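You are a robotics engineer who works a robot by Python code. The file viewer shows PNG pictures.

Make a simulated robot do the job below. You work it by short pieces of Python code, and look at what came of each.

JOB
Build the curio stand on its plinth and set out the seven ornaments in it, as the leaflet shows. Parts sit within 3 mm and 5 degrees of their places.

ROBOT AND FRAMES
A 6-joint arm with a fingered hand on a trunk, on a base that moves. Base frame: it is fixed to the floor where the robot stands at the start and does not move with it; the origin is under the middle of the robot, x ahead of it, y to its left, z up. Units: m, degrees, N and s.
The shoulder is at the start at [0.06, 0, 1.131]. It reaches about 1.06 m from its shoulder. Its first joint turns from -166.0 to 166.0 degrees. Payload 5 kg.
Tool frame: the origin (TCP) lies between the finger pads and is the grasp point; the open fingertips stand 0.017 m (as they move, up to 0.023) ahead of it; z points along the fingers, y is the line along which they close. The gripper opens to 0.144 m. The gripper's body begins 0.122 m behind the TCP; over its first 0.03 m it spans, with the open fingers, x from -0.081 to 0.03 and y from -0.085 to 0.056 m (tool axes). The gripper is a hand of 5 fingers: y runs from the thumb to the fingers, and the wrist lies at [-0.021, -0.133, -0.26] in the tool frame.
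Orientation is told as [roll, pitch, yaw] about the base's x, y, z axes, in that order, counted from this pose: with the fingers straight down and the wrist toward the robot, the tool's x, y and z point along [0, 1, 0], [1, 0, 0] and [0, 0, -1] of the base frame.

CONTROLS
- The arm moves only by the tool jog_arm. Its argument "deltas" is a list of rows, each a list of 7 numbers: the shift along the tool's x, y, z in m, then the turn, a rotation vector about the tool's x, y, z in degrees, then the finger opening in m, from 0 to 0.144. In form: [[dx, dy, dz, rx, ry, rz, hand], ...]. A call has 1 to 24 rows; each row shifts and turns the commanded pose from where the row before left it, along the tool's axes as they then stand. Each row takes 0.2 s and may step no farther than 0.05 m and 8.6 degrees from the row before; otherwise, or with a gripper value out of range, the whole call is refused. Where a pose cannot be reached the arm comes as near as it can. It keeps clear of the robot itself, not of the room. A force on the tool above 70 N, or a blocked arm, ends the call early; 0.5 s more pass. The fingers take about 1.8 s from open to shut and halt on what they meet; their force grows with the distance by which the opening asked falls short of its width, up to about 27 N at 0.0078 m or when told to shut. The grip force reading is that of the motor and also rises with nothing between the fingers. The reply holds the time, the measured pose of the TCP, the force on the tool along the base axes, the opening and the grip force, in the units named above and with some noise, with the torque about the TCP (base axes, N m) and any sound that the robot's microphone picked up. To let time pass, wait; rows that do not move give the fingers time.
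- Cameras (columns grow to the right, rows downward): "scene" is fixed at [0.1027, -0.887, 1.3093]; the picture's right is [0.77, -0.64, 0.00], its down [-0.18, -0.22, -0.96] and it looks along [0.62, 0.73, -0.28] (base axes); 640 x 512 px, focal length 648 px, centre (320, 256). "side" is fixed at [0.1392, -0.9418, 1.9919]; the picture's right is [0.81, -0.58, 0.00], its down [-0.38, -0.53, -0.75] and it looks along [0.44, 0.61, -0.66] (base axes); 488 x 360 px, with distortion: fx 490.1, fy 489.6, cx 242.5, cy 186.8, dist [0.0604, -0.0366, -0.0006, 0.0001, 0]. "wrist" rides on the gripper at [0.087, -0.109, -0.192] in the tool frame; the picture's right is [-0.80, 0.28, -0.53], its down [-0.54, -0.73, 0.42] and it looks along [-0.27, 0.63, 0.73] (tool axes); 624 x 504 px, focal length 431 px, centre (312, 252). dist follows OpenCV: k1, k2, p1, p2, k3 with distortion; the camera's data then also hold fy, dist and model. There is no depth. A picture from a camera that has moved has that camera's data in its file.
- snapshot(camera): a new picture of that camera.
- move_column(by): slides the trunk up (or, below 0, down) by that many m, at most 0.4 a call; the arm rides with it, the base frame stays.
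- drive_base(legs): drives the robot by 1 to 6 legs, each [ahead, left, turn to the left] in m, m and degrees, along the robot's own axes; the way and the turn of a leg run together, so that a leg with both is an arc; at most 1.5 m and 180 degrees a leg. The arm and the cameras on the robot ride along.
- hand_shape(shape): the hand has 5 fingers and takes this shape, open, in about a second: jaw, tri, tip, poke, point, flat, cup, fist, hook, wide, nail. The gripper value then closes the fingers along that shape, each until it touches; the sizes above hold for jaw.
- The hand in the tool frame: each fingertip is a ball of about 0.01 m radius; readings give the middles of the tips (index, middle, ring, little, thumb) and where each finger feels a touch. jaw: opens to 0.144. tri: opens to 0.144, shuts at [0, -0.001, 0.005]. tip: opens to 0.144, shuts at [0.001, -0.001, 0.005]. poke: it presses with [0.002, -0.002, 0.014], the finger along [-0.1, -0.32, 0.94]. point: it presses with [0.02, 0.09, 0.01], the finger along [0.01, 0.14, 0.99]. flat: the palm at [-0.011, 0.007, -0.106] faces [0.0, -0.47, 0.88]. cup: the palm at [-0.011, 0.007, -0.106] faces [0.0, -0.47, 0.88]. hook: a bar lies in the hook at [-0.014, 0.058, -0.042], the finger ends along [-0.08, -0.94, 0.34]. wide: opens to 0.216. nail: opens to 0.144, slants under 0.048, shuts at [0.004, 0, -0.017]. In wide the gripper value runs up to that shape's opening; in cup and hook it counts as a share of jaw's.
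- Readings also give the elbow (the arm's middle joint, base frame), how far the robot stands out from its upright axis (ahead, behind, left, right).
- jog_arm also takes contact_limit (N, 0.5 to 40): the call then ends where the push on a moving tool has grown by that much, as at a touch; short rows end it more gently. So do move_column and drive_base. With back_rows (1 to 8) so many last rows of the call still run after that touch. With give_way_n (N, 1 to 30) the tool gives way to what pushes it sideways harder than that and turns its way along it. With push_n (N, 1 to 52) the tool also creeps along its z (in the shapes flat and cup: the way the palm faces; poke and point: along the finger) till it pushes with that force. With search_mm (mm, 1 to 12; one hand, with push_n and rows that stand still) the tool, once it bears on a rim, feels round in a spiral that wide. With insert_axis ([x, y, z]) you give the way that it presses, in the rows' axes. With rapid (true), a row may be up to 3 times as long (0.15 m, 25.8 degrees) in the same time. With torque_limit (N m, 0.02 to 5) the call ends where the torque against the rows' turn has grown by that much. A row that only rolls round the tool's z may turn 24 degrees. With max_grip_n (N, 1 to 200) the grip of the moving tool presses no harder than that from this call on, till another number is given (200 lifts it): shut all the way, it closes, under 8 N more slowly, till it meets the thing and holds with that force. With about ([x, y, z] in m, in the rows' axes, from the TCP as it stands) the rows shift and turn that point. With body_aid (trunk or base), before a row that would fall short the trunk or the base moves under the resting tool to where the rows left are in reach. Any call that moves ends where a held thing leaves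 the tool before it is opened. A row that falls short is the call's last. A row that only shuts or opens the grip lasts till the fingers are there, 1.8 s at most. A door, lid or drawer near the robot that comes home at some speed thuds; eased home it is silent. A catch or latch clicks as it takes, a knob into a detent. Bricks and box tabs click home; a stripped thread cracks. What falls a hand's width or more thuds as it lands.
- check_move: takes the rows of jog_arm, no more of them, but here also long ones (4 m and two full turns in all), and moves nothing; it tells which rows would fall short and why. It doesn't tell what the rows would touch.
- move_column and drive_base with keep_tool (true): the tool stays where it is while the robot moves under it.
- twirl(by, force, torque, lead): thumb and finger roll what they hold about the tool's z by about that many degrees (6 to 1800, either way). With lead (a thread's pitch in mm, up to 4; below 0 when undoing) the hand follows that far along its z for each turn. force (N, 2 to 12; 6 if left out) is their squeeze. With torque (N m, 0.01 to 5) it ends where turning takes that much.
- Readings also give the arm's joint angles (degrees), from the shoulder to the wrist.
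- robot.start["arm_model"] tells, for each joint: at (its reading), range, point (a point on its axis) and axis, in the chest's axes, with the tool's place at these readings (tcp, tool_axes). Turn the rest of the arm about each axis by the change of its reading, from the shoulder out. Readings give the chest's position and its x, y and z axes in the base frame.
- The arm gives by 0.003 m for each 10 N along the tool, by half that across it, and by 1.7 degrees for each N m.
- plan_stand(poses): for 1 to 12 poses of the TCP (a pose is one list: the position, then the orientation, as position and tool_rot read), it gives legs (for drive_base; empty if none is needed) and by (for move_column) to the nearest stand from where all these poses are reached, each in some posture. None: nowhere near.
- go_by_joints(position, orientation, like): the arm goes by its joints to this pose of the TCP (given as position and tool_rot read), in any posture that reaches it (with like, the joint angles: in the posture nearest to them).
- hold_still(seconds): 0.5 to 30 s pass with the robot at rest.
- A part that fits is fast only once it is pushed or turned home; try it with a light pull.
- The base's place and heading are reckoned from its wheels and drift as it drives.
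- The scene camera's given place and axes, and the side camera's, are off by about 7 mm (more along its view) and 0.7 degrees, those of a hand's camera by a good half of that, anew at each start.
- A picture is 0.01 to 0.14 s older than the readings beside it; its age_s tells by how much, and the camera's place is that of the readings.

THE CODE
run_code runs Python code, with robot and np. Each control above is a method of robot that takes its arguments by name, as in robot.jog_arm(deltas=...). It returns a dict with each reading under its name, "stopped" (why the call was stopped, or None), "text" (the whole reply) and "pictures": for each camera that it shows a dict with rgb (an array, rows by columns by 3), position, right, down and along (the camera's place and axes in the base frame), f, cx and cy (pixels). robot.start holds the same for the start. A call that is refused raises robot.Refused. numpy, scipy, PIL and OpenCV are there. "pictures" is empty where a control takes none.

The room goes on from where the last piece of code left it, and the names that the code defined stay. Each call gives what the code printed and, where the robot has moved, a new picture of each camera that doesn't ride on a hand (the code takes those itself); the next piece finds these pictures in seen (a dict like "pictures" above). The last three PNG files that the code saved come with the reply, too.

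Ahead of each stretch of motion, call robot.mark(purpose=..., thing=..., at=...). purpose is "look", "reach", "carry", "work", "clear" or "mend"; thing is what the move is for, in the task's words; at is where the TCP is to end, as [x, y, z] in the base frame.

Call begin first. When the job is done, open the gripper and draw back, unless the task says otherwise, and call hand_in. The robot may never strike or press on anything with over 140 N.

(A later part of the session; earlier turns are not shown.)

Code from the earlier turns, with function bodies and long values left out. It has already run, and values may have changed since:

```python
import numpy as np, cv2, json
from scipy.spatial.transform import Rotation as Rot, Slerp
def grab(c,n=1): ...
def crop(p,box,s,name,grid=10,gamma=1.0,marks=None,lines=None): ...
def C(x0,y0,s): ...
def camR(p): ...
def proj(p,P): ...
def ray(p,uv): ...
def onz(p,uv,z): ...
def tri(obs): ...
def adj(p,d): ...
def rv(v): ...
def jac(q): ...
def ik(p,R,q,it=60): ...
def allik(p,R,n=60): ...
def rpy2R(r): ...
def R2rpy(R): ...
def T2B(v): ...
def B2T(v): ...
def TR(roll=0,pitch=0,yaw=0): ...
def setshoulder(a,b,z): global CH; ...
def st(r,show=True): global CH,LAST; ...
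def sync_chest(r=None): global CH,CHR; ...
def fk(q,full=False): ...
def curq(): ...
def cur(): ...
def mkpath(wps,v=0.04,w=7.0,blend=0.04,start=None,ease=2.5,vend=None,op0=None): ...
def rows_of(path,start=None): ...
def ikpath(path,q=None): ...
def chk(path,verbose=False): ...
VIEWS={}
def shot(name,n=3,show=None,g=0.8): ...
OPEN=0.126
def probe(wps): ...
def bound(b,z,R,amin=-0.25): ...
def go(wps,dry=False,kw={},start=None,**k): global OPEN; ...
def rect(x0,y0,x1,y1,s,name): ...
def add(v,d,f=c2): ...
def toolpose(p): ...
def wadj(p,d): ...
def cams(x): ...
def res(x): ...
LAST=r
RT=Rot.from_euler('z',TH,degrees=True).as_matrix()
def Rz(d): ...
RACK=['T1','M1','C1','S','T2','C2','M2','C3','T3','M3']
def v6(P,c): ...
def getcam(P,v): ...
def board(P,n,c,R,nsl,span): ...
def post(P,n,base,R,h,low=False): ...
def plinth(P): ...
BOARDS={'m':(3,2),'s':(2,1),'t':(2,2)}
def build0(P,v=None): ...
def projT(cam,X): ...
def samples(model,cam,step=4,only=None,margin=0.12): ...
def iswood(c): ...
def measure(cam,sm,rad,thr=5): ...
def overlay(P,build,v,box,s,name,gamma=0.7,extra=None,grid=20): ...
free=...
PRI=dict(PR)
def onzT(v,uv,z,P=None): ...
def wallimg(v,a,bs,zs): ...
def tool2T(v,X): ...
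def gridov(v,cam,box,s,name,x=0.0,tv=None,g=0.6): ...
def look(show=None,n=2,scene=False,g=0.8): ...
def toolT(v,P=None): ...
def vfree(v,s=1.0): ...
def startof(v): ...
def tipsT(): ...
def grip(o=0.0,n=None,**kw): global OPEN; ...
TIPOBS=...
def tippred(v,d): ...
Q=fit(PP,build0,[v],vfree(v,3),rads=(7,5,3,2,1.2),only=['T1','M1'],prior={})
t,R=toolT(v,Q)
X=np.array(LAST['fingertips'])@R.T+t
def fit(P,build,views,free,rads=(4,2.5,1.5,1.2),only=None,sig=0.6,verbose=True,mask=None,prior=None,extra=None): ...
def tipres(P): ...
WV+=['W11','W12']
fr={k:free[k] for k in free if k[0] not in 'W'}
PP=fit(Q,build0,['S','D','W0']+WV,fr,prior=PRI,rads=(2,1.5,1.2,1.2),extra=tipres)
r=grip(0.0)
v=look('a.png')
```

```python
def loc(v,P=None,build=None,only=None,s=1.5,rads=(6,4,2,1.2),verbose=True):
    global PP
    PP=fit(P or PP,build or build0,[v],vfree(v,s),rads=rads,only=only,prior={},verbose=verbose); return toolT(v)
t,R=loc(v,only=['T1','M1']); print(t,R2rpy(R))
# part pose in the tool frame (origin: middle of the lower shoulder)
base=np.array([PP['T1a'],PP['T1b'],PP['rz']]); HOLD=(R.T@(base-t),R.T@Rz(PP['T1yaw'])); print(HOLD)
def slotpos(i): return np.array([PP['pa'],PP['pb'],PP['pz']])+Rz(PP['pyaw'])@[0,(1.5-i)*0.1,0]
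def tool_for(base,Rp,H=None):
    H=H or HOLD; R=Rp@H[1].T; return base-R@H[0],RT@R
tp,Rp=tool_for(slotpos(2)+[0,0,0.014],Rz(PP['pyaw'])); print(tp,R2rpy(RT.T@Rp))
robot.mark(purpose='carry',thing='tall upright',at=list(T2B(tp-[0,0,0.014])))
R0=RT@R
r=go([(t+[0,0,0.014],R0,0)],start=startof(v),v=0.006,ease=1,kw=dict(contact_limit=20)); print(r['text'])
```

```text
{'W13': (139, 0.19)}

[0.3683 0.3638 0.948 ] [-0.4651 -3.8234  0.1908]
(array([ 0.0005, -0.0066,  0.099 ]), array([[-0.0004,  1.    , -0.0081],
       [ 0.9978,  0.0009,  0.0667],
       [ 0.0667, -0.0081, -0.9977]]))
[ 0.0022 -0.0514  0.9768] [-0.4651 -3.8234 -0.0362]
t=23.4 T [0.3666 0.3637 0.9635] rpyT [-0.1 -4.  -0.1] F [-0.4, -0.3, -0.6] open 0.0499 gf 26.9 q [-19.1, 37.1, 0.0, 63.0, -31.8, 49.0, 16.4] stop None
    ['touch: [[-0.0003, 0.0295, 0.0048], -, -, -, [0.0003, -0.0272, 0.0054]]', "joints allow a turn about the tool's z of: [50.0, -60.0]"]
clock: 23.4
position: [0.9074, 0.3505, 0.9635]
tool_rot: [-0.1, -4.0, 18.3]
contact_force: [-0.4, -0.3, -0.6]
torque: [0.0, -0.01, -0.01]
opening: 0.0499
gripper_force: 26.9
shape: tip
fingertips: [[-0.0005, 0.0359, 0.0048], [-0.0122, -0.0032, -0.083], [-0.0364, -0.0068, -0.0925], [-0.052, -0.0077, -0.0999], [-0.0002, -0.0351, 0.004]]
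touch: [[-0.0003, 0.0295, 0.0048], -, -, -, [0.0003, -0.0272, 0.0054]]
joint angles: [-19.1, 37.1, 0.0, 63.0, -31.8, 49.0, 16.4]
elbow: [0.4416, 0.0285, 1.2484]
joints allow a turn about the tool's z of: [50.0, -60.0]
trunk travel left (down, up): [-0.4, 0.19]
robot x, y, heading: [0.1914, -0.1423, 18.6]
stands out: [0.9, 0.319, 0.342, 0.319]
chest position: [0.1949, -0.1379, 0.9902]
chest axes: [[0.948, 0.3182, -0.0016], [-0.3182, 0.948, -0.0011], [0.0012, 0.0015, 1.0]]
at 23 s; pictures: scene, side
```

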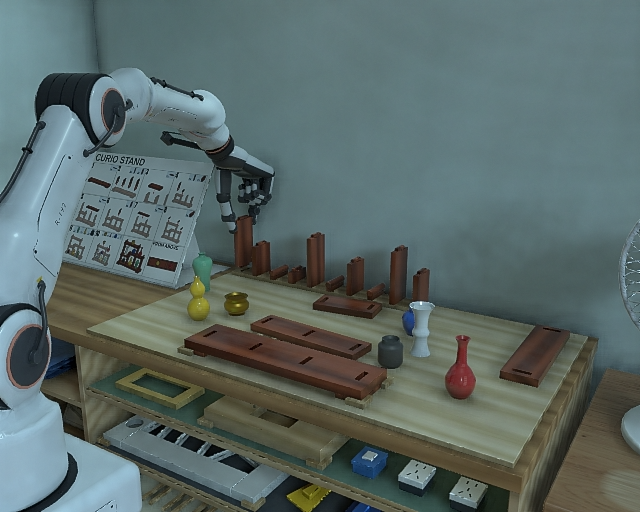

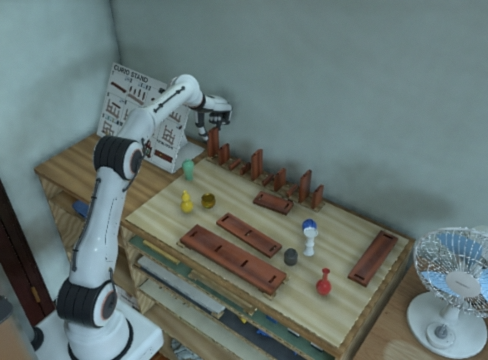

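```python
STATE={'T1':'held'}   # part -> 'held' | ('at',base,R)
HELD={}  # view -> (name, nominal base, nominal R)
def parts(P,n,base,R,low=False):
    if n in BOARDS:
        ns,k=BOARDS[n]; return board(P,n,base+R@[0,0,P['bT']/2],R,ns,k*P['pitch'])
    if n[0]=='C': return cap(P,n,base,R,low)
    return post(P,n,base,R,P['h'+n[0]],low)
def cap(P,n,base,R,low): return {}
def heldpose(P,v):
    n,b,R=HELD[v[1:]]; d=v6(P,'h'+v[1:]); return n,b+d[:3],rv(d[3:])@R
def partpose(P,n):
    s=STATE.get(n)
    if s is None: return np.array([P[n+'a'],P[n+'b'],P['z0'] if n in BOARDS else P['rz']]),Rz(P[n+'yaw'])
    d=v6(P,'q'+n); return s[1]+d[:3],rv(d[3:])@s[2]
def build(P,v):
    o=plinth(P)
    for n in list(BOARDS)+RACK:
        if STATE.get(n)=='held':
            if v[1:] in HELD: o.update(parts(P,*heldpose(P,v),low=True))
        else: o.update(parts(P,n,*partpose(P,n)))
    return o
def hover(n,only,show=True,box=(130,230,400,470),rads=(5,3,2,1.2),usescene=True,tsig=0.003,rsig=0.03):
    """fit camera and held part together; returns view name"""
    global PP,HOLD
    v=look(scene=True); k=v[1:]
    t,R=toolT(v); HELD[k]=(n,t+R@HOLD[0],R@HOLD[1])
    PP=fit(PP,build,[v],vfree(v,1.2),rads=(6,4,2,1.2),only=only,prior={},verbose=False)
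    t,R=toolT(v); HELD[k]=(n,t+R@HOLD[0],R@HOLD[1])
    fr=vfree(v,1.2); fr.update({f'h{k}_{i}':(tsig if i<3 else rsig) for i in range(6)})
    PP=fit(PP,build,[v]+(['S'+k,'D'+k] if usescene else []),fr,rads=rads,only=only+[n],prior={})
    t,R=toolT(v); _,b,Rp=heldpose(PP,v); HOLD=(R.T@(b-t),R.T@Rp)
    print('tool',t,R2rpy(R).round(2),'part',b,Rot.from_matrix(Rp).as_euler('xyz',degrees=True).round(2),'hold',HOLD[0])
    if show:
        overlay(PP,build,v,box,4,'a.png')
        u=projT(getcam(PP,'S'+k),b)[0].astype(int); overlay(PP,build,'S'+k,(u[0]-70,u[1]-90,u[0]+70,u[1]+40),7,'b.png')
    return v
t=B2T(cur()[0])
go([(np.array([0.362,0.364,1.045]),R0,0),(np.array([0.04,-0.03,1.045]),Rp,0),(tp+[0.002,0,0.025],Rp,0),(tp,Rp,0)],blend=0.05)
v=hover('T1',['p','m','s'])
print(slotpos(2))
```

```text
t=28.1 T [ 0.0047 -0.0531  0.9755] rpyT [-0.4 -3.9  0.1] F [-0.6, -0.2, -0.5] open 0.0495 gf 26.7 q [37.6, -17.7, 0.0, 129.2, 25.4, 46.8, -72.9] stop None
    ['touch: [[-0.0001, 0.0298, 0.0057], -, -, -, [0.0006, -0.0271, 0.0043]]', "joints allow a turn about the tool's z of: [10.0, -90.0]"]
{'W14': (693, 0.1), 'S14': (351, 0.1), 'D14': (115, 0.11)}
h14_0=0.0009(0.0002); h14_1=-0.0011(0.0001); h14_2=-0.0007(0.0002); h14_3=-0.0029(0.0013); h14_4=-0.0017(0.0020); h14_5=0.0052(0.0022)
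tool [ 0.0046 -0.0526  0.9751] [-0.25 -3.9   0.15] part [ 0.0056 -0.0535  0.8752] [ 0.03 -0.17  0.4 ] hold [-0.0005 -0.0058  0.0997]
[ 0.0022 -0.0517  0.8636]
at 28 s; pictures: scene, side, a.png, b.png
```

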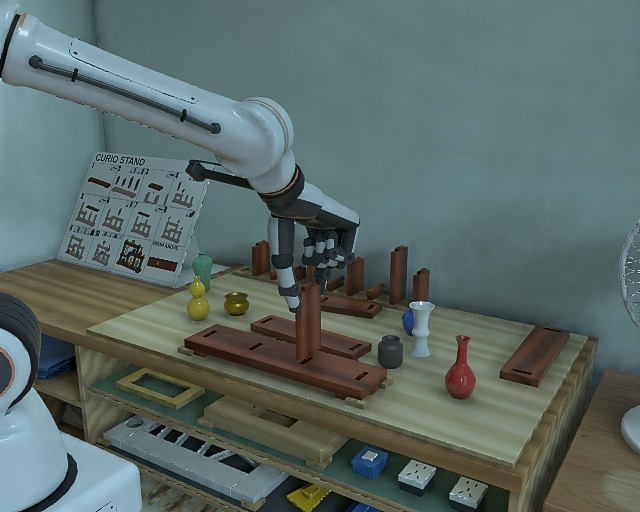

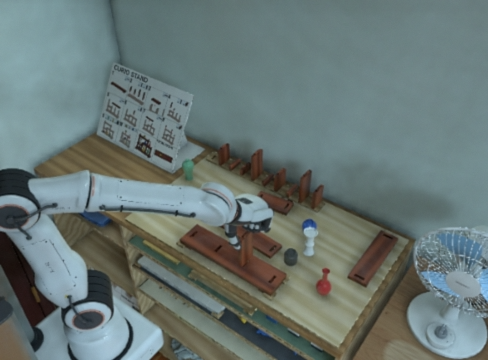

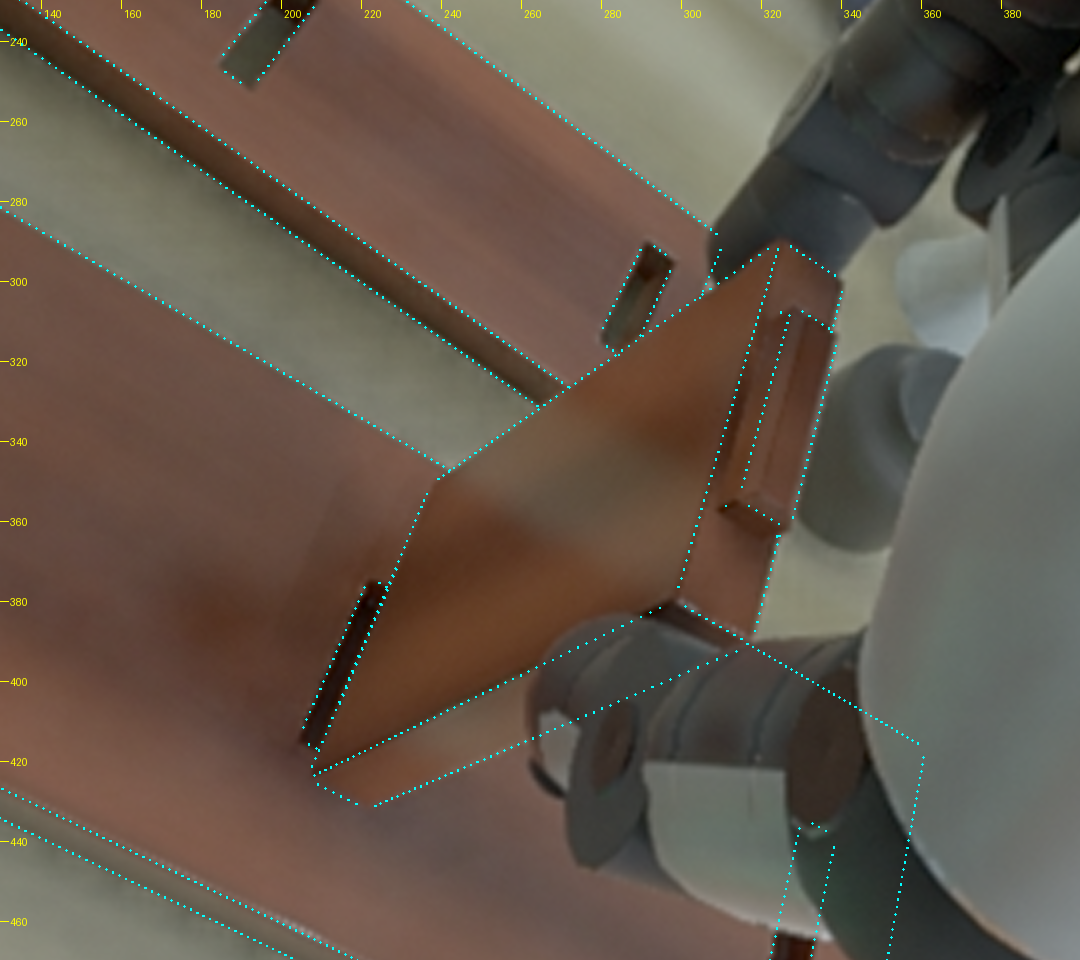

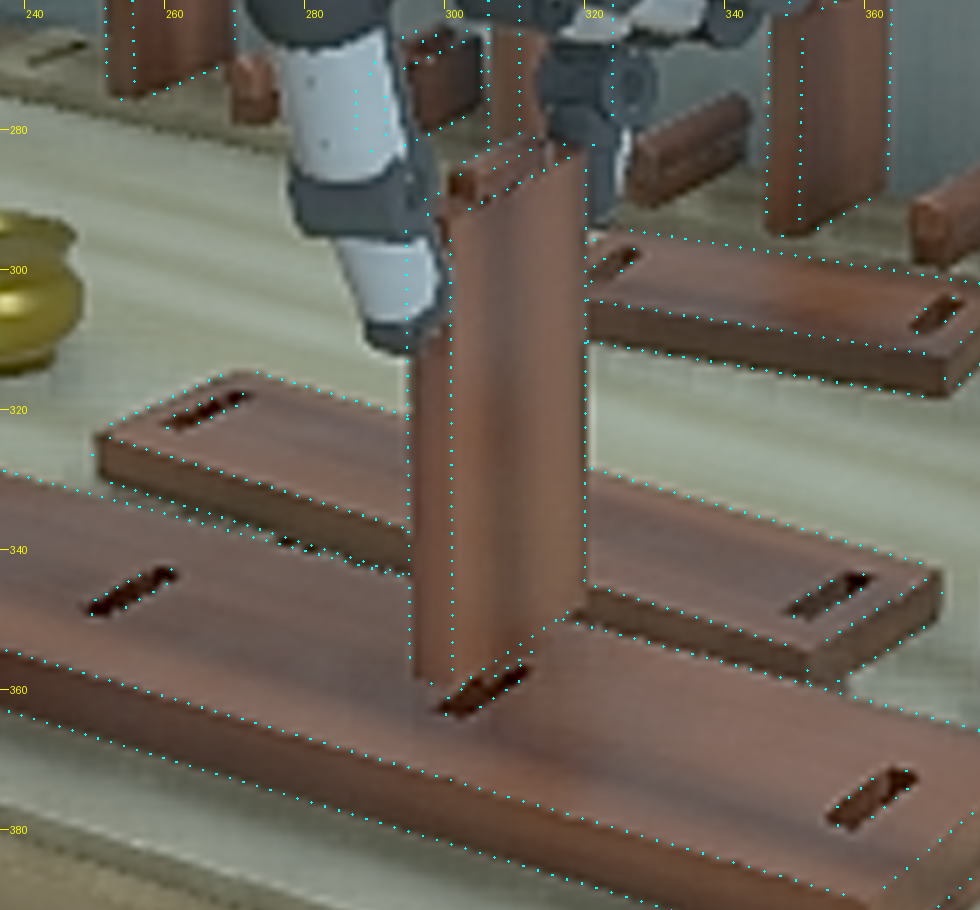

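```python
def insert(v,base,Rp,over=0.004,F=10,pre=0.0085,**kw):
    tp,R=tool_for(base,Rp); s=startof(v)
    path=[(T2B(tp+[0,0,pre+0.001]),R,0),(T2B(tp+[0,0,pre-0.001]),R,0)]+[(T2B(tp+[0,0,z]),R,0) for z in np.linspace(pre-0.001,-over,6)[1:]]
    rows=rows_of(path,s); c=robot.check_move(deltas=rows); assert not c.get('would fall short'),c['text']
    z0=cur()[0][2]; r=st(robot.jog_arm(deltas=rows,contact_limit=F,**kw))
    print('left to go by readings %.4f'%(s[0][2]+r['position'][2]-z0-tp[2]),'torque',r['torque'])
    return r
r=insert(v,slotpos(2),Rz(PP['pyaw']))
v=hover('T1',['p','m','s'])
```

```text
t=30.4 T [ 0.0008 -0.0513  0.9643] rpyT [-0.3 -3.8 -0.5] F [-1.4, -0.3, 2.0] open 0.0495 gf 27.1 q [37.4, -17.8, 0.0, 130.8, 26.7, 45.0, -73.1] stop stopped in row 7: the force on the tool changed by as much as was asked; the commanded pose now lies on the row's line, as far along as the tool got
    ['touch: [[-0.0003, 0.0291, 0.0046], -, -, -, [0.0, -0.0271, 0.0039]]', "joints allow a turn about the tool's z of: [10.0, -90.0]", "stopped in row 7: the force on the tool changed by as much as was asked; the commanded pose now lies on the row's line, as far along as the tool got"]
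left to go by readings 0.0004 torque [-0.03, 0.03, -0.02]
{'W15': (681, 0.09), 'S15': (341, 0.11), 'D15': (116, 0.12)}
h15_0=-0.0002(0.0002); h15_1=0.0003(0.0001); h15_2=-0.0001(0.0002); h15_3=0.0033(0.0015); h15_4=0.0038(0.0022); h15_5=0.0012(0.0022)
tool [ 0.0014 -0.0509  0.9638] [-0.31 -3.84 -0.4 ] part [ 0.0021 -0.0516  0.8639] [ 0.16  0.12 -0.07] hold [-0.0002 -0.006   0.0997]
at 30 s; pictures: scene, side, a.png, b.png
```

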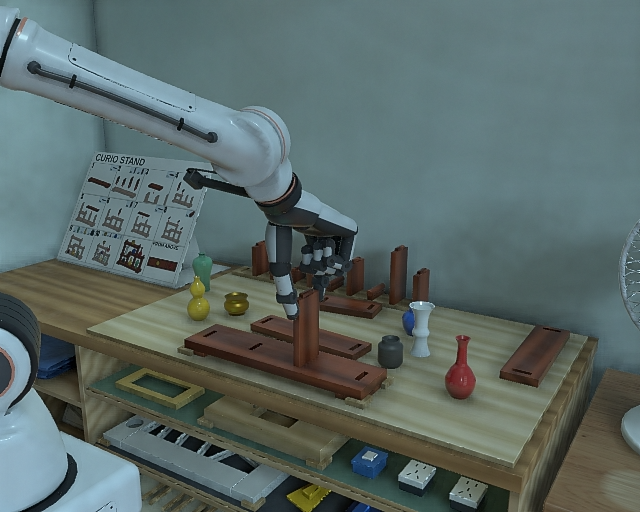

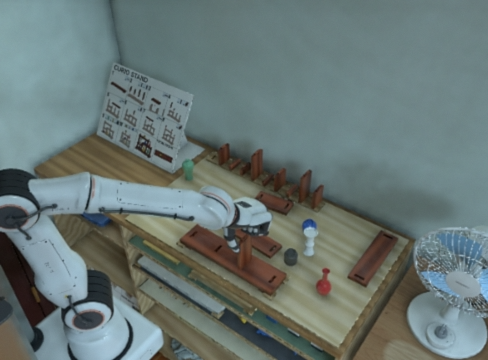

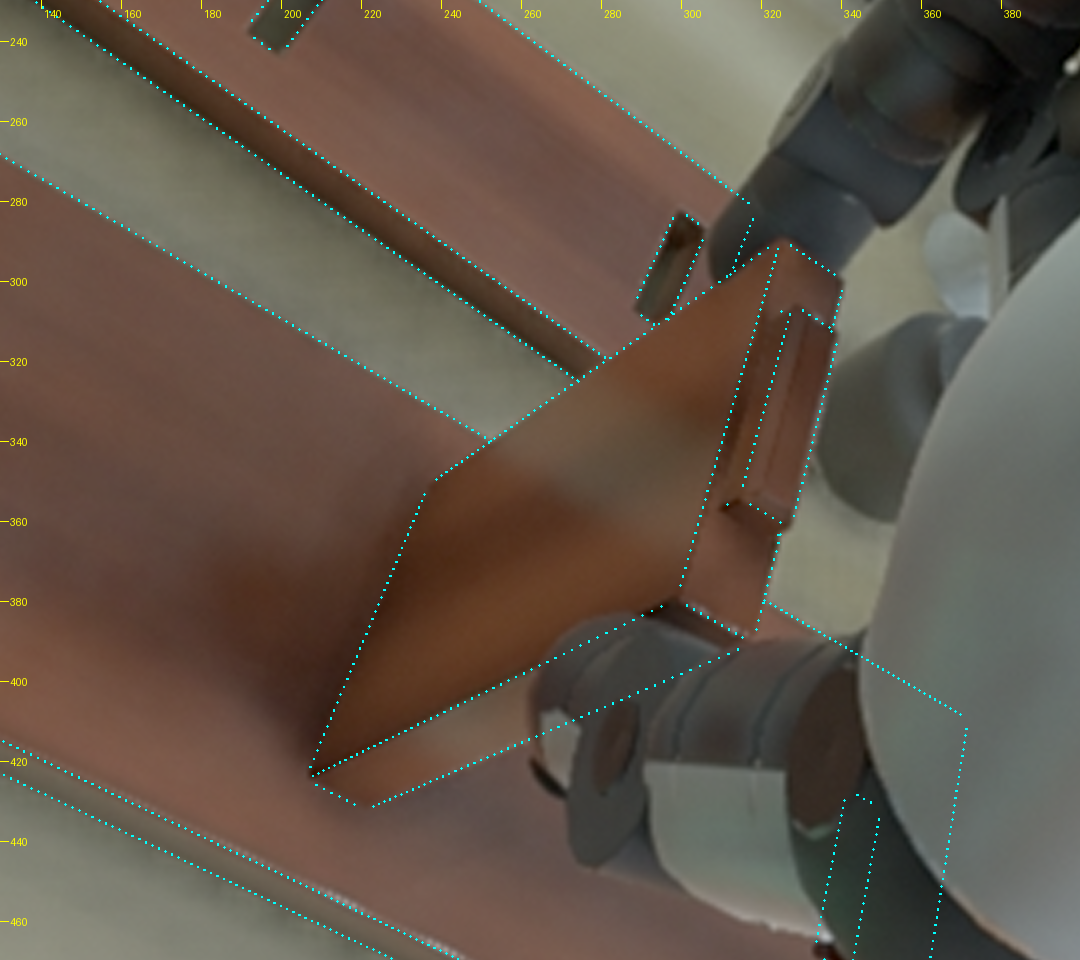

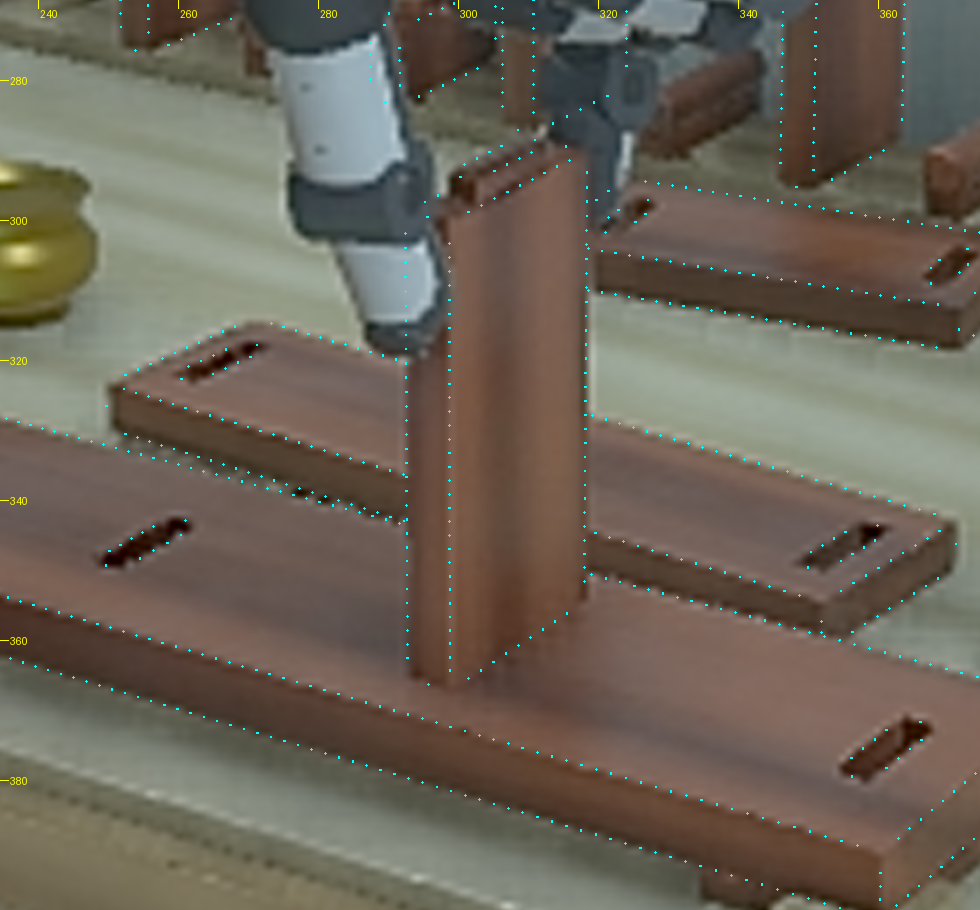

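```python
def placed(n,v):
    _,b,R=heldpose(PP,v); STATE[n]=('at',b,R)
def rackleft(): return [n for n in RACK if n not in STATE and n[0]!='C']
def grasp_pose(n,depth=0.010,pit=-4):
    b,R=partpose(PP,n); return b+[-0.0008,0,PP['h'+n[0]]-depth],RT@R@rpy2R([0,pit,0])
def leave_to(v,via,n,o=0.067,up=0.045,pit=-4,op=None):
    t,R=toolT(v); R=RT@R
    robot.mark(purpose='clear',thing='placed part',at=list(T2B(t+[0,0,up])))
    grip(op or o)
    g,Rg=grasp_pose(n,pit=pit)
    robot.mark(purpose='reach',thing={'T':'tall upright','M':'medium upright','S':'short upright','C':'cap'}[n[0]],at=list(T2B(g)))
    pre=g+[-0.006,0,0.038]
    return go([(t+[0,0,up+0.015],R,op or o)]+[(np.array(x),Rg,o) for x in via]+[(pre+[-0.003,0,0.025],Rg,o),(pre,Rg,o)],start=startof(v),blend=0.025)
def prelook(n,show=True,others=None):
    global PP
    v=look(scene=False)
    PP=fit(PP,build,[v],vfree(v,1.3),rads=(7,5,3,2,1.2),only=others or (rackleft()+[x for x in 'sm' if x not in STATE]),prior={})
    t,R=toolT(v); print(v,'tool',t,R2rpy(R).round(2),'corr',v6(PP,v))
    if show: overlay(PP,build,v,(100,200,400,480),4,'a.png')
    return v
placed('T1',v)
leave_to(v,[],'T3')
v=prelook('T3')
```

```text
t=31.9 T [ 0.0007 -0.0523  0.9629] rpyT [-0.3 -3.8 -0.4] F [-0.7, 0.3, 0.0] open 0.0666 gf 0.0 q [37.5, -17.7, 0.0, 131.0, 27.0, 44.8, -73.4] stop None
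    ['mean force: [-0.11, 0.14, 0.95]', "joints allow a turn about the tool's z of: [10.0, -90.0]"]
   tips [[0.0012, 0.0425, 0.0063], [-0.001, -0.0452, 0.0035]] torque [0.01, -0.02, 0.01]
t=35.9 T [ 0.3612 -0.0366  0.9858] rpyT [ 0.  -3.9 -0.5] F [1.3, 0.1, 1.0] open 0.0666 gf 0.1 q [16.6, 33.7, 0.0, 65.4, 2.8, 48.8, -36.8] stop None
    ["joints allow a turn about the tool's z of: [80.0, -40.0]"]
{'W16': (322, 0.34)}

W16 tool [ 0.3632 -0.0354  0.9861] [-0.03 -3.88 -0.24] corr [0.001  0.0016 0.0013 0.0006 0.0045 0.0017]
at 36 s; pictures: scene, side, a.png
```

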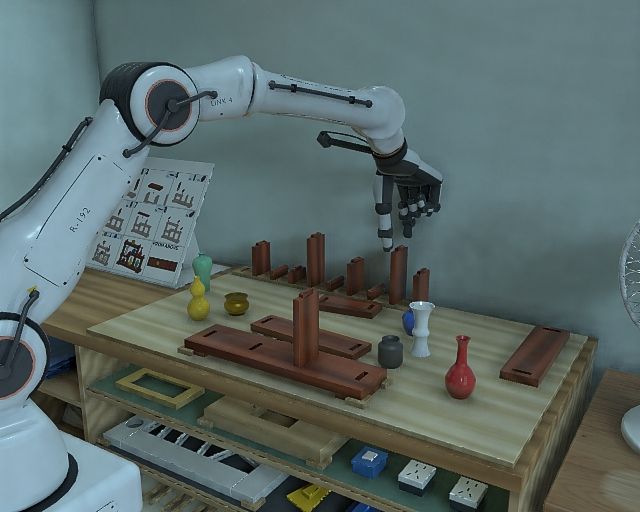

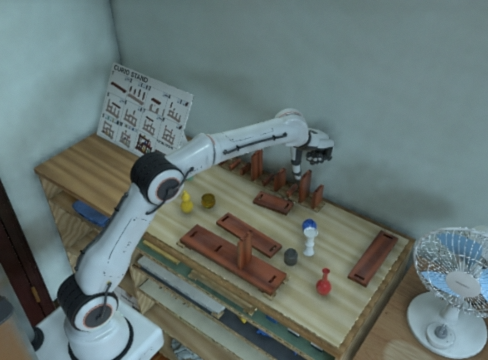

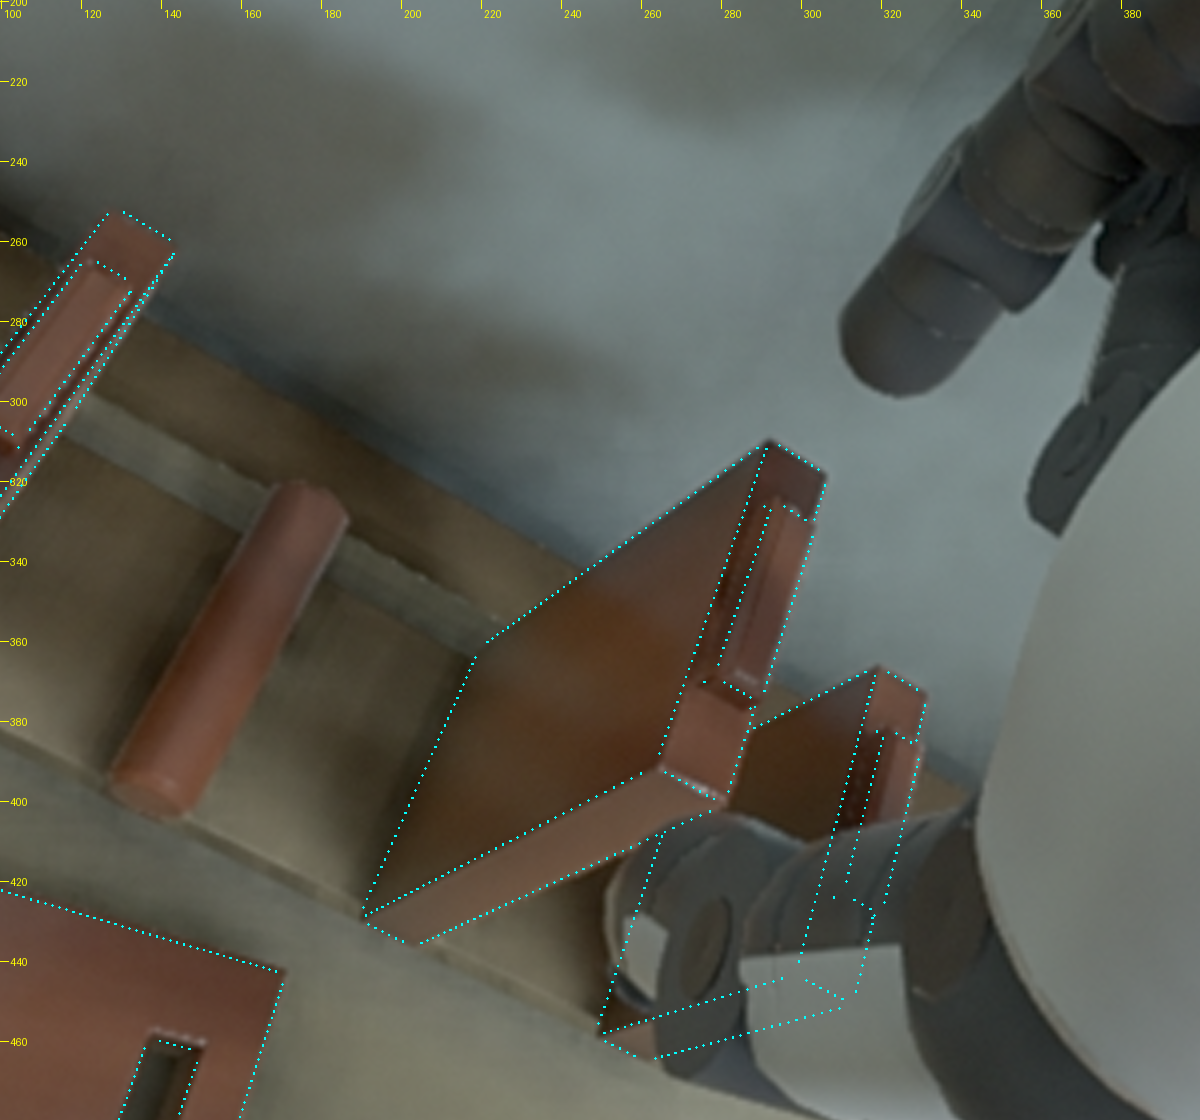

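```python
def take(n,v,o=0.066,pit=-4,depth=0.010):
    global HOLD,PP,OPEN
    g,Rg=grasp_pose(n,depth,pit); s=startof(v); t=B2T(s[0])
    path=mkpath([(np.array([g[0],g[1],t[2]-0.014]),Rg,o),(g,Rg,o)],start=s,v=0.012,ease=1.3,blend=0.01)
    rows=rows_of(path,s); assert not robot.check_move(deltas=rows).get('would fall short')
    r=st(robot.jog_arm(deltas=rows)); 
    assert np.linalg.norm(r['contact_force'])<4 and 'touch' not in r, 'contact on the way down'
    grip(0.0)
    v=look()
    PP=fit(PP,build,[v],vfree(v,1.3),rads=(5,3,2,1.2),only=[n] if n[0] in 'TM' else None,prior={})
    t,R=toolT(v); b,Rp=partpose(PP,n); HOLD=(R.T@(b-t),R.T@Rp); STATE[n]='held'
    print('tool',t,'hold',HOLD[0]); return v
def carry(v,n,base,Rpart,via,zc,h=0.014,name=None):
    t,R=toolT(v); R0=RT@R; tp,Rp=tool_for(base+[0,0,h],Rpart)
    robot.mark(purpose='carry',thing=name or {'T':'tall upright','M':'medium upright','S':'short upright','C':'cap'}[n[0]],at=list(T2B(tp-[0,0,h])))
    w=[(t+[0,0,0.016],R0,0),(np.array([t[0]-0.006,t[1],max(zc,t[2]+0.04)]),R0,0)]+[(np.array(x),Rp,0) for x in via]+[(np.array([tp[0]+0.003,tp[1],max(zc,tp[2]+0.03)]),Rp,0),(tp,Rp,0)]
    return go(w,start=startof(v),blend=0.04,ease=3.5,vend=2.5)
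v=take('T3',v)
carry(v,'T3',slotpos(3),Rz(PP['pyaw']),[],1.047)
v=hover('T3',['p','m','s','T1'])
print(slotpos(3))
```

```text
t=37.3 T [ 0.3657 -0.0374  0.9465] rpyT [ 0.  -3.9 -0.5] F [-0.1, 0.1, 0.3] open 0.0662 gf 0.1 q [16.5, 35.5, 0.0, 68.0, 5.6, 43.9, -37.3] stop None
    ["joints allow a turn about the tool's z of: [90.0, -50.0]"]
t=38.8 T [ 0.3657 -0.0376  0.9465] rpyT [ 0.  -3.9 -0.5] F [0.3, -0.2, -0.3] open 0.0507 gf 27.3 q [16.5, 35.5, 0.0, 68.0, 5.6, 43.9, -37.3] stop None
    ['mean force: [-0.07, -0.27, 0.29]', 'touch: [[0.0001, 0.0278, 0.0052], -, -, -, [0.001, -0.0282, 0.0039]]', "joints allow a turn about the tool's z of: [90.0, -50.0]"]
   tips [[0.0001, 0.0348, 0.0043], [-0.0004, -0.0363, 0.0035]] torque [0.0, -0.01, -0.01]
{'W17': (126, 0.36)}

tool [ 0.3679 -0.0365  0.9467] hold [ 0.0001 -0.0062  0.0977]
t=43.3 T [-0.0001 -0.1567  0.9761] rpyT [-0.1 -4.   0.1] F [0.1, 0.4, -1.3] open 0.0506 gf 27.0 q [50.1, -6.2, 0.0, 118.7, 28.4, 55.2, -89.0] stop None
    ['touch: [[-0.0002, 0.0282, 0.0045], -, -, -, [0.0008, -0.0284, 0.0039]]', "joints allow a turn about the tool's z of: [20.0, -80.0]"]
{'W18': (859, 0.12), 'S18': (343, 0.11), 'D18': (107, 0.18)}
h18_0=0.0002(0.0002); h18_1=0.0005(0.0001); h18_2=0.0005(0.0002); h18_3=0.0043(0.0011); h18_4=-0.0068(0.0018); h18_5=-0.0006(0.0020)
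tool [-0.     -0.1556  0.9751] [ 0.09 -3.96  0.18] part [ 0.0008 -0.1549  0.8776] [ 0.55 -0.49  0.59] hold [ 0.0006 -0.006   0.0973]
[ 0.002  -0.1517  0.8636]
at 43 s; pictures: scene, side, a.png, b.png
```

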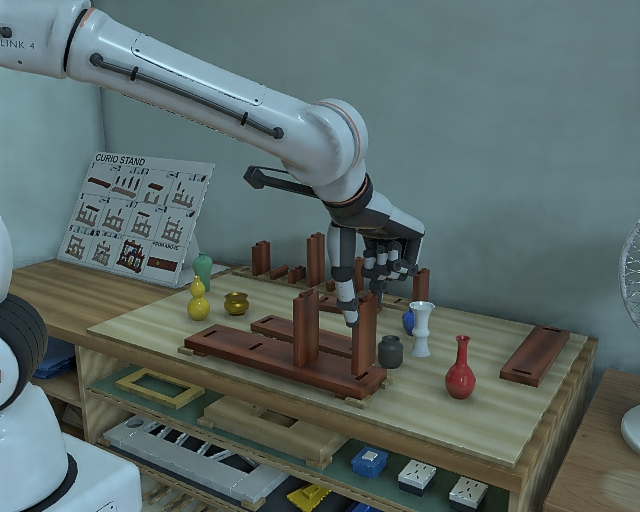

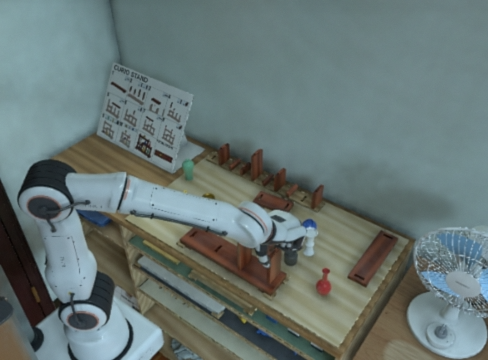

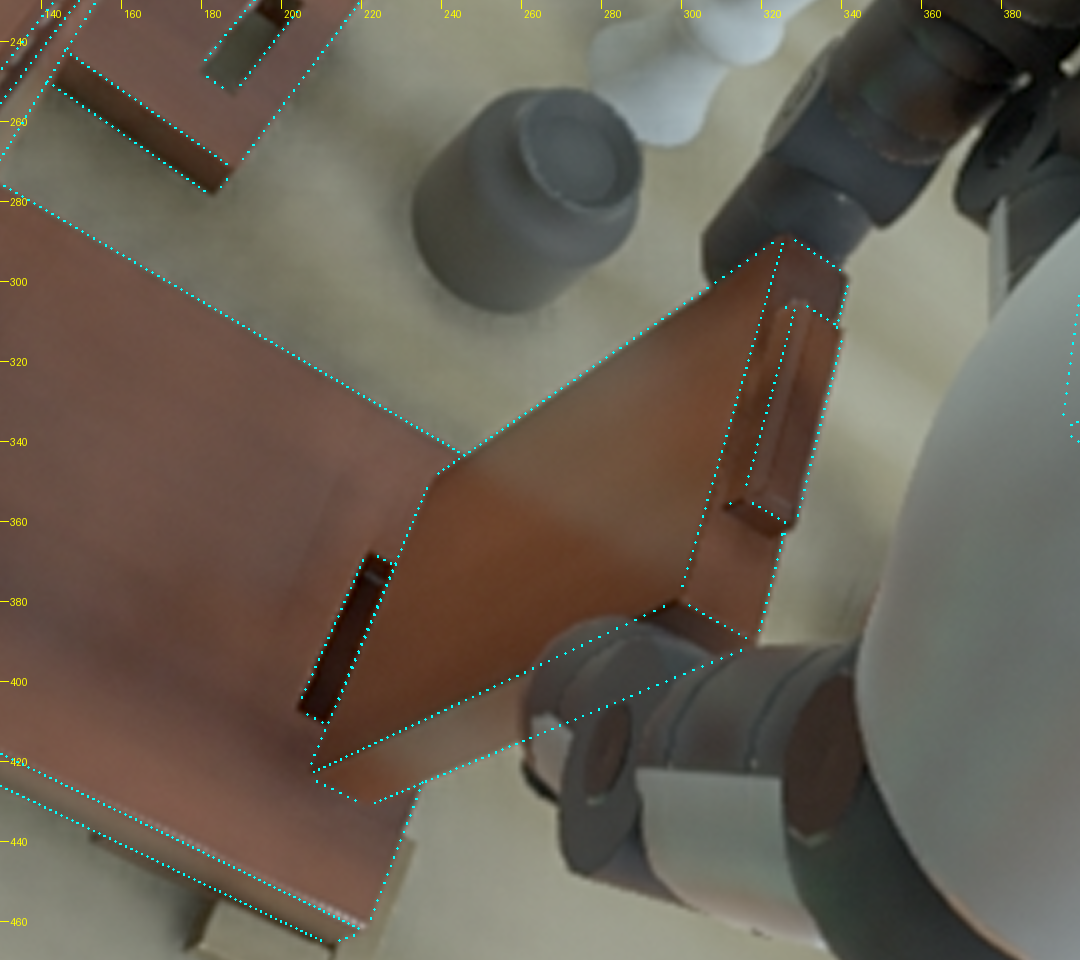

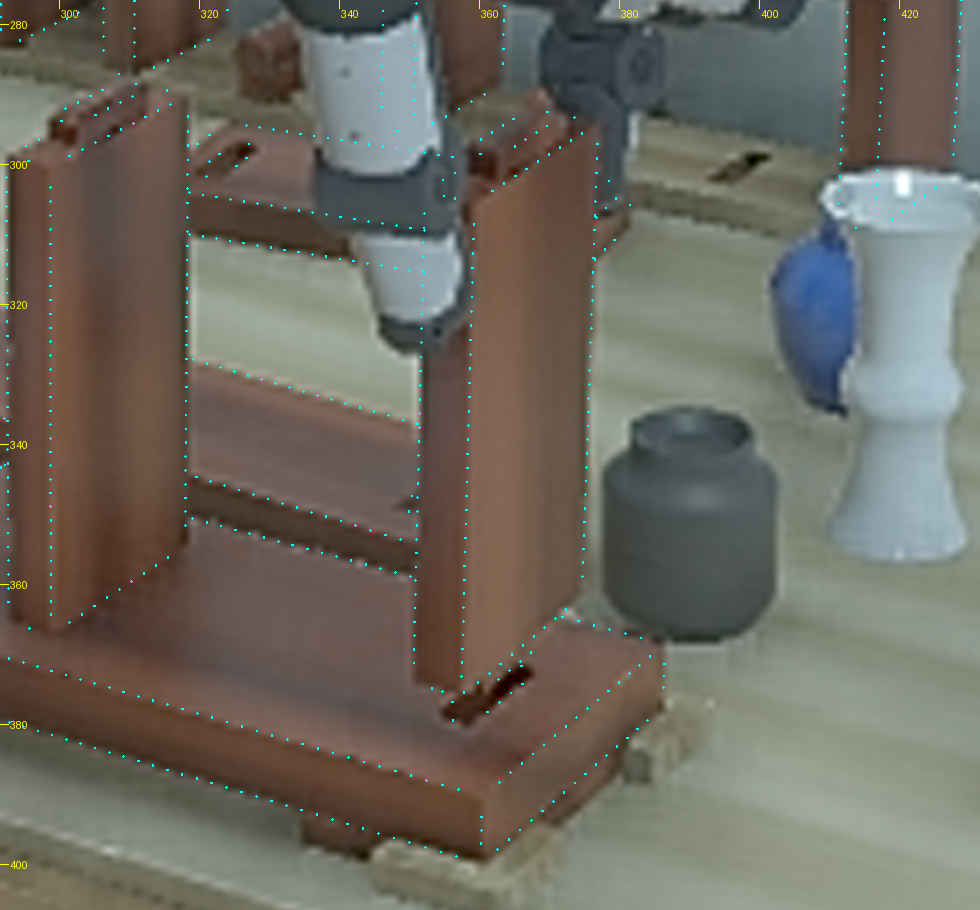

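```python
def seated(v,base,tol=0.0012):
    _,b,R=heldpose(PP,v); e=b-base; ang=np.degrees(Rot.from_matrix(R).magnitude()); print('seat error',e,'tilt',round(ang,2))
    return abs(e[2])<tol and np.linalg.norm(e[:2])<0.0015 and ang<2
r=insert(v,slotpos(3),Rz(PP['pyaw']))
v=hover('T3',['p','m','s','T1'],show=False)
assert seated(v,slotpos(3))
placed('T3',v)
leave_to(v,[(0.28,-0.1,1.01)],'M3')
v=prelook('M3')
```

```text
t=45.2 T [ 0.0017 -0.1538  0.9647] rpyT [-0.7 -3.5 -0.8] F [-1.3, -0.6, -0.1] open 0.0506 gf 27.3 q [48.7, -6.4, 0.0, 120.1, 28.9, 52.0, -87.3] stop stopped in row 7: the force on the tool changed by as much as was asked; the commanded pose now lies on the row's line, as far along as the tool got
    ['touch: [[-0.0007, 0.029, 0.0051], -, -, -, [0.0012, -0.0279, 0.0048]]', "joints allow a turn about the tool's z of: [20.0, -80.0]", "stopped in row 7: the force on the tool changed by as much as was asked; the commanded pose now lies on the row's line, as far along as the tool got"]
left to go by readings 0.0026 torque [0.0, 0.13, 0.01]
{'W19': (851, 0.15), 'S19': (341, 0.12), 'D19': (100, 0.19)}
h19_0=-0.0004(0.0002); h19_1=0.0002(0.0001); h19_2=0.0000(0.0002); h19_3=0.0025(0.0013); h19_4=0.0051(0.0019); h19_5=0.0015(0.0021)
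tool [ 0.0027 -0.1518  0.965 ] [-0.56 -3.59 -0.62] part [ 0.0024 -0.1519  0.8676] [ 0.04  0.18 -0.16] hold [ 0.0008 -0.0064  0.0972]
seat error [ 0.0004 -0.0003  0.004 ] tilt 0.24
Traceback (most recent call last):
  File "code32", line 7, in <module>
    assert seated(v,slotpos(3))
           ~~~~~~^^^^^^^^^^^^^^
AssertionError
at 45 s; pictures: scene, side
```

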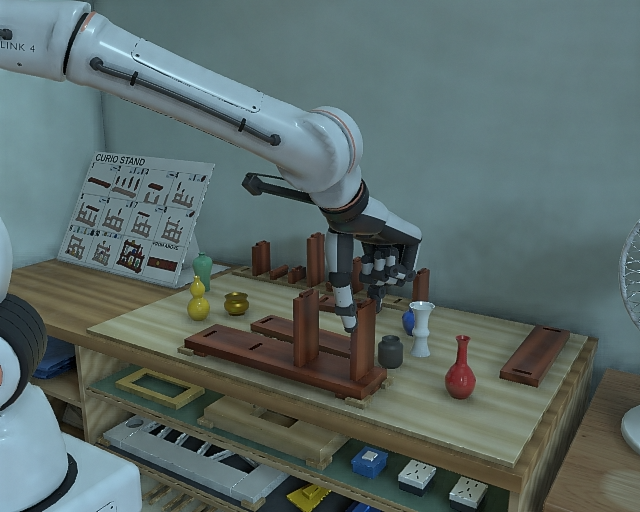

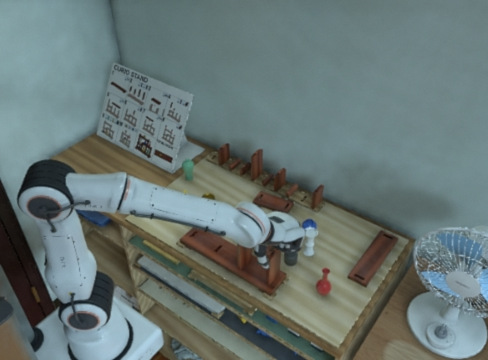

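```python
def press(d,dz,F=14,n=4,**kw):
    p,R=cur(); path=[(p+RT@np.array([d[0],d[1],-dz*(i+1)/n]),R,0) for i in range(n)]
    return st(robot.jog_arm(deltas=rows_of(path),contact_limit=F,**kw))
r=press((-0.0008,0.0003),0.009); print(r['torque'])
v=hover('T3',['p','m','s','T1'],show=False)
seated(v,slotpos(3))
```

```text
t=46.4 T [ 0.002  -0.1525  0.9608] rpyT [-0.7 -3.8 -0.8] F [-2.3, 0.0, 9.4] open 0.051 gf 27.2 q [48.9, -6.2, 0.0, 120.7, 30.0, 51.3, -88.1] stop None
    ['touch: [[0.0004, 0.0298, 0.0053], -, -, -, [0.0012, -0.0288, 0.004]]', "joints allow a turn about the tool's z of: [20.0, -80.0]"]
[-0.03, 0.15, -0.01]
{'W20': (864, 0.15), 'S20': (339, 0.12), 'D20': (97, 0.17)}
h20_0=-0.0000(0.0002); h20_1=0.0003(0.0001); h20_2=0.0007(0.0002); h20_3=0.0021(0.0016); h20_4=-0.0004(0.0019); h20_5=0.0005(0.0021)
tool [ 0.0023 -0.1518  0.9607] [-0.57 -3.79 -0.67] part [ 0.0024 -0.1517  0.864 ] [ 0.15 -0.05 -0.18] hold [ 0.0011 -0.0063  0.0965]
seat error [ 0.0003 -0.0001  0.0004] tilt 0.24
at 46 s; pictures: scene, side
```

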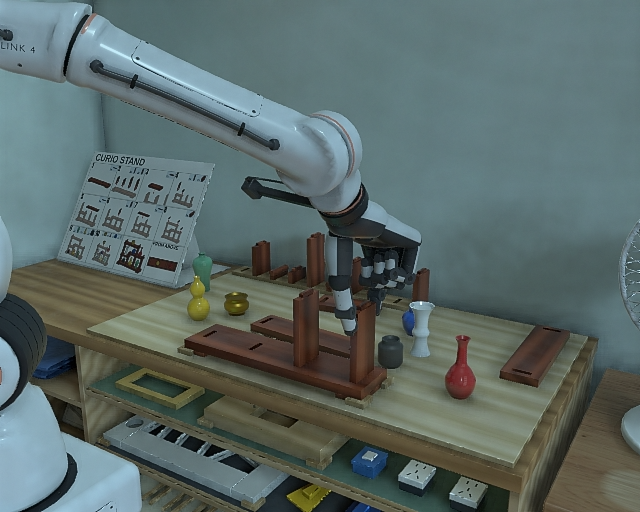

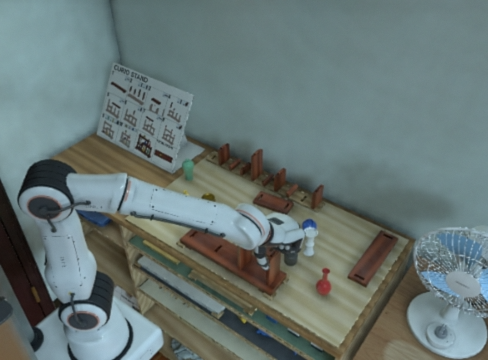

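```python
def release(o):
    global OPEN
    F=np.array(LAST['contact_force']); p,R=cur(); rows=[]
    if F[2]>3: rows.append(list(R.T@(F*[0.00025,0.00025,0.00038]))+[0,0,0,0])
    rows.append([0,0,0,0,0,0,o]); r=st(robot.jog_arm(deltas=[[float(x) for x in w] for w in rows])); OPEN=o; return r
def leave_to(v,via,n,o=0.067,up=0.045,pit=-4,op=None):
    t,R=toolT(v); R=RT@R; p0=cur()[0]
    robot.mark(purpose='clear',thing='placed part',at=list(T2B(t+[0,0,up])))
    release(op or o); s=(T2B(t)+cur()[0]-p0,R)
    g,Rg=grasp_pose(n,pit=pit)
    robot.mark(purpose='reach',thing={'T':'tall upright','M':'medium upright','S':'short upright','C':'cap'}[n[0]],at=list(T2B(g)))
    pre=g+[-0.006,0,0.038]
    return go([(t+[0,0,up+0.015],R,op or o)]+[(np.array(x),Rg,o) for x in via]+[(pre+[-0.003,0,0.025],Rg,o),(pre,Rg,o)],start=s,blend=0.025)
placed('T3',v)
leave_to(v,[],'M3')
v=prelook('M3')
```

```text
t=48.1 T [ 0.0016 -0.1521  0.9603] rpyT [-0.7 -3.7 -0.8] F [1.1, -0.3, -0.2] open 0.0674 gf 0.1 q [48.9, -6.3, 0.0, 120.8, 29.9, 51.4, -88.1] stop None
    ["joints allow a turn about the tool's z of: [20.0, -80.0]"]
t=51.9 T [ 0.3609 -0.0874  0.9464] rpyT [-0.1 -4.1 -0.1] F [0.4, -0.1, -0.3] open 0.0673 gf 0.1 q [20.9, 37.5, 0.0, 65.0, 8.8, 46.8, -44.5] stop None
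    ["joints allow a turn about the tool's z of: [90.0, -40.0]"]
{'W21': (298, 0.37)}

W21 tool [ 0.3612 -0.0865  0.9454] [ 0.09 -3.72 -0.03] corr [ 0.0017  0.0006  0.0001  0.0004  0.0054 -0.0006]
at 52 s; pictures: scene, side, a.png
```

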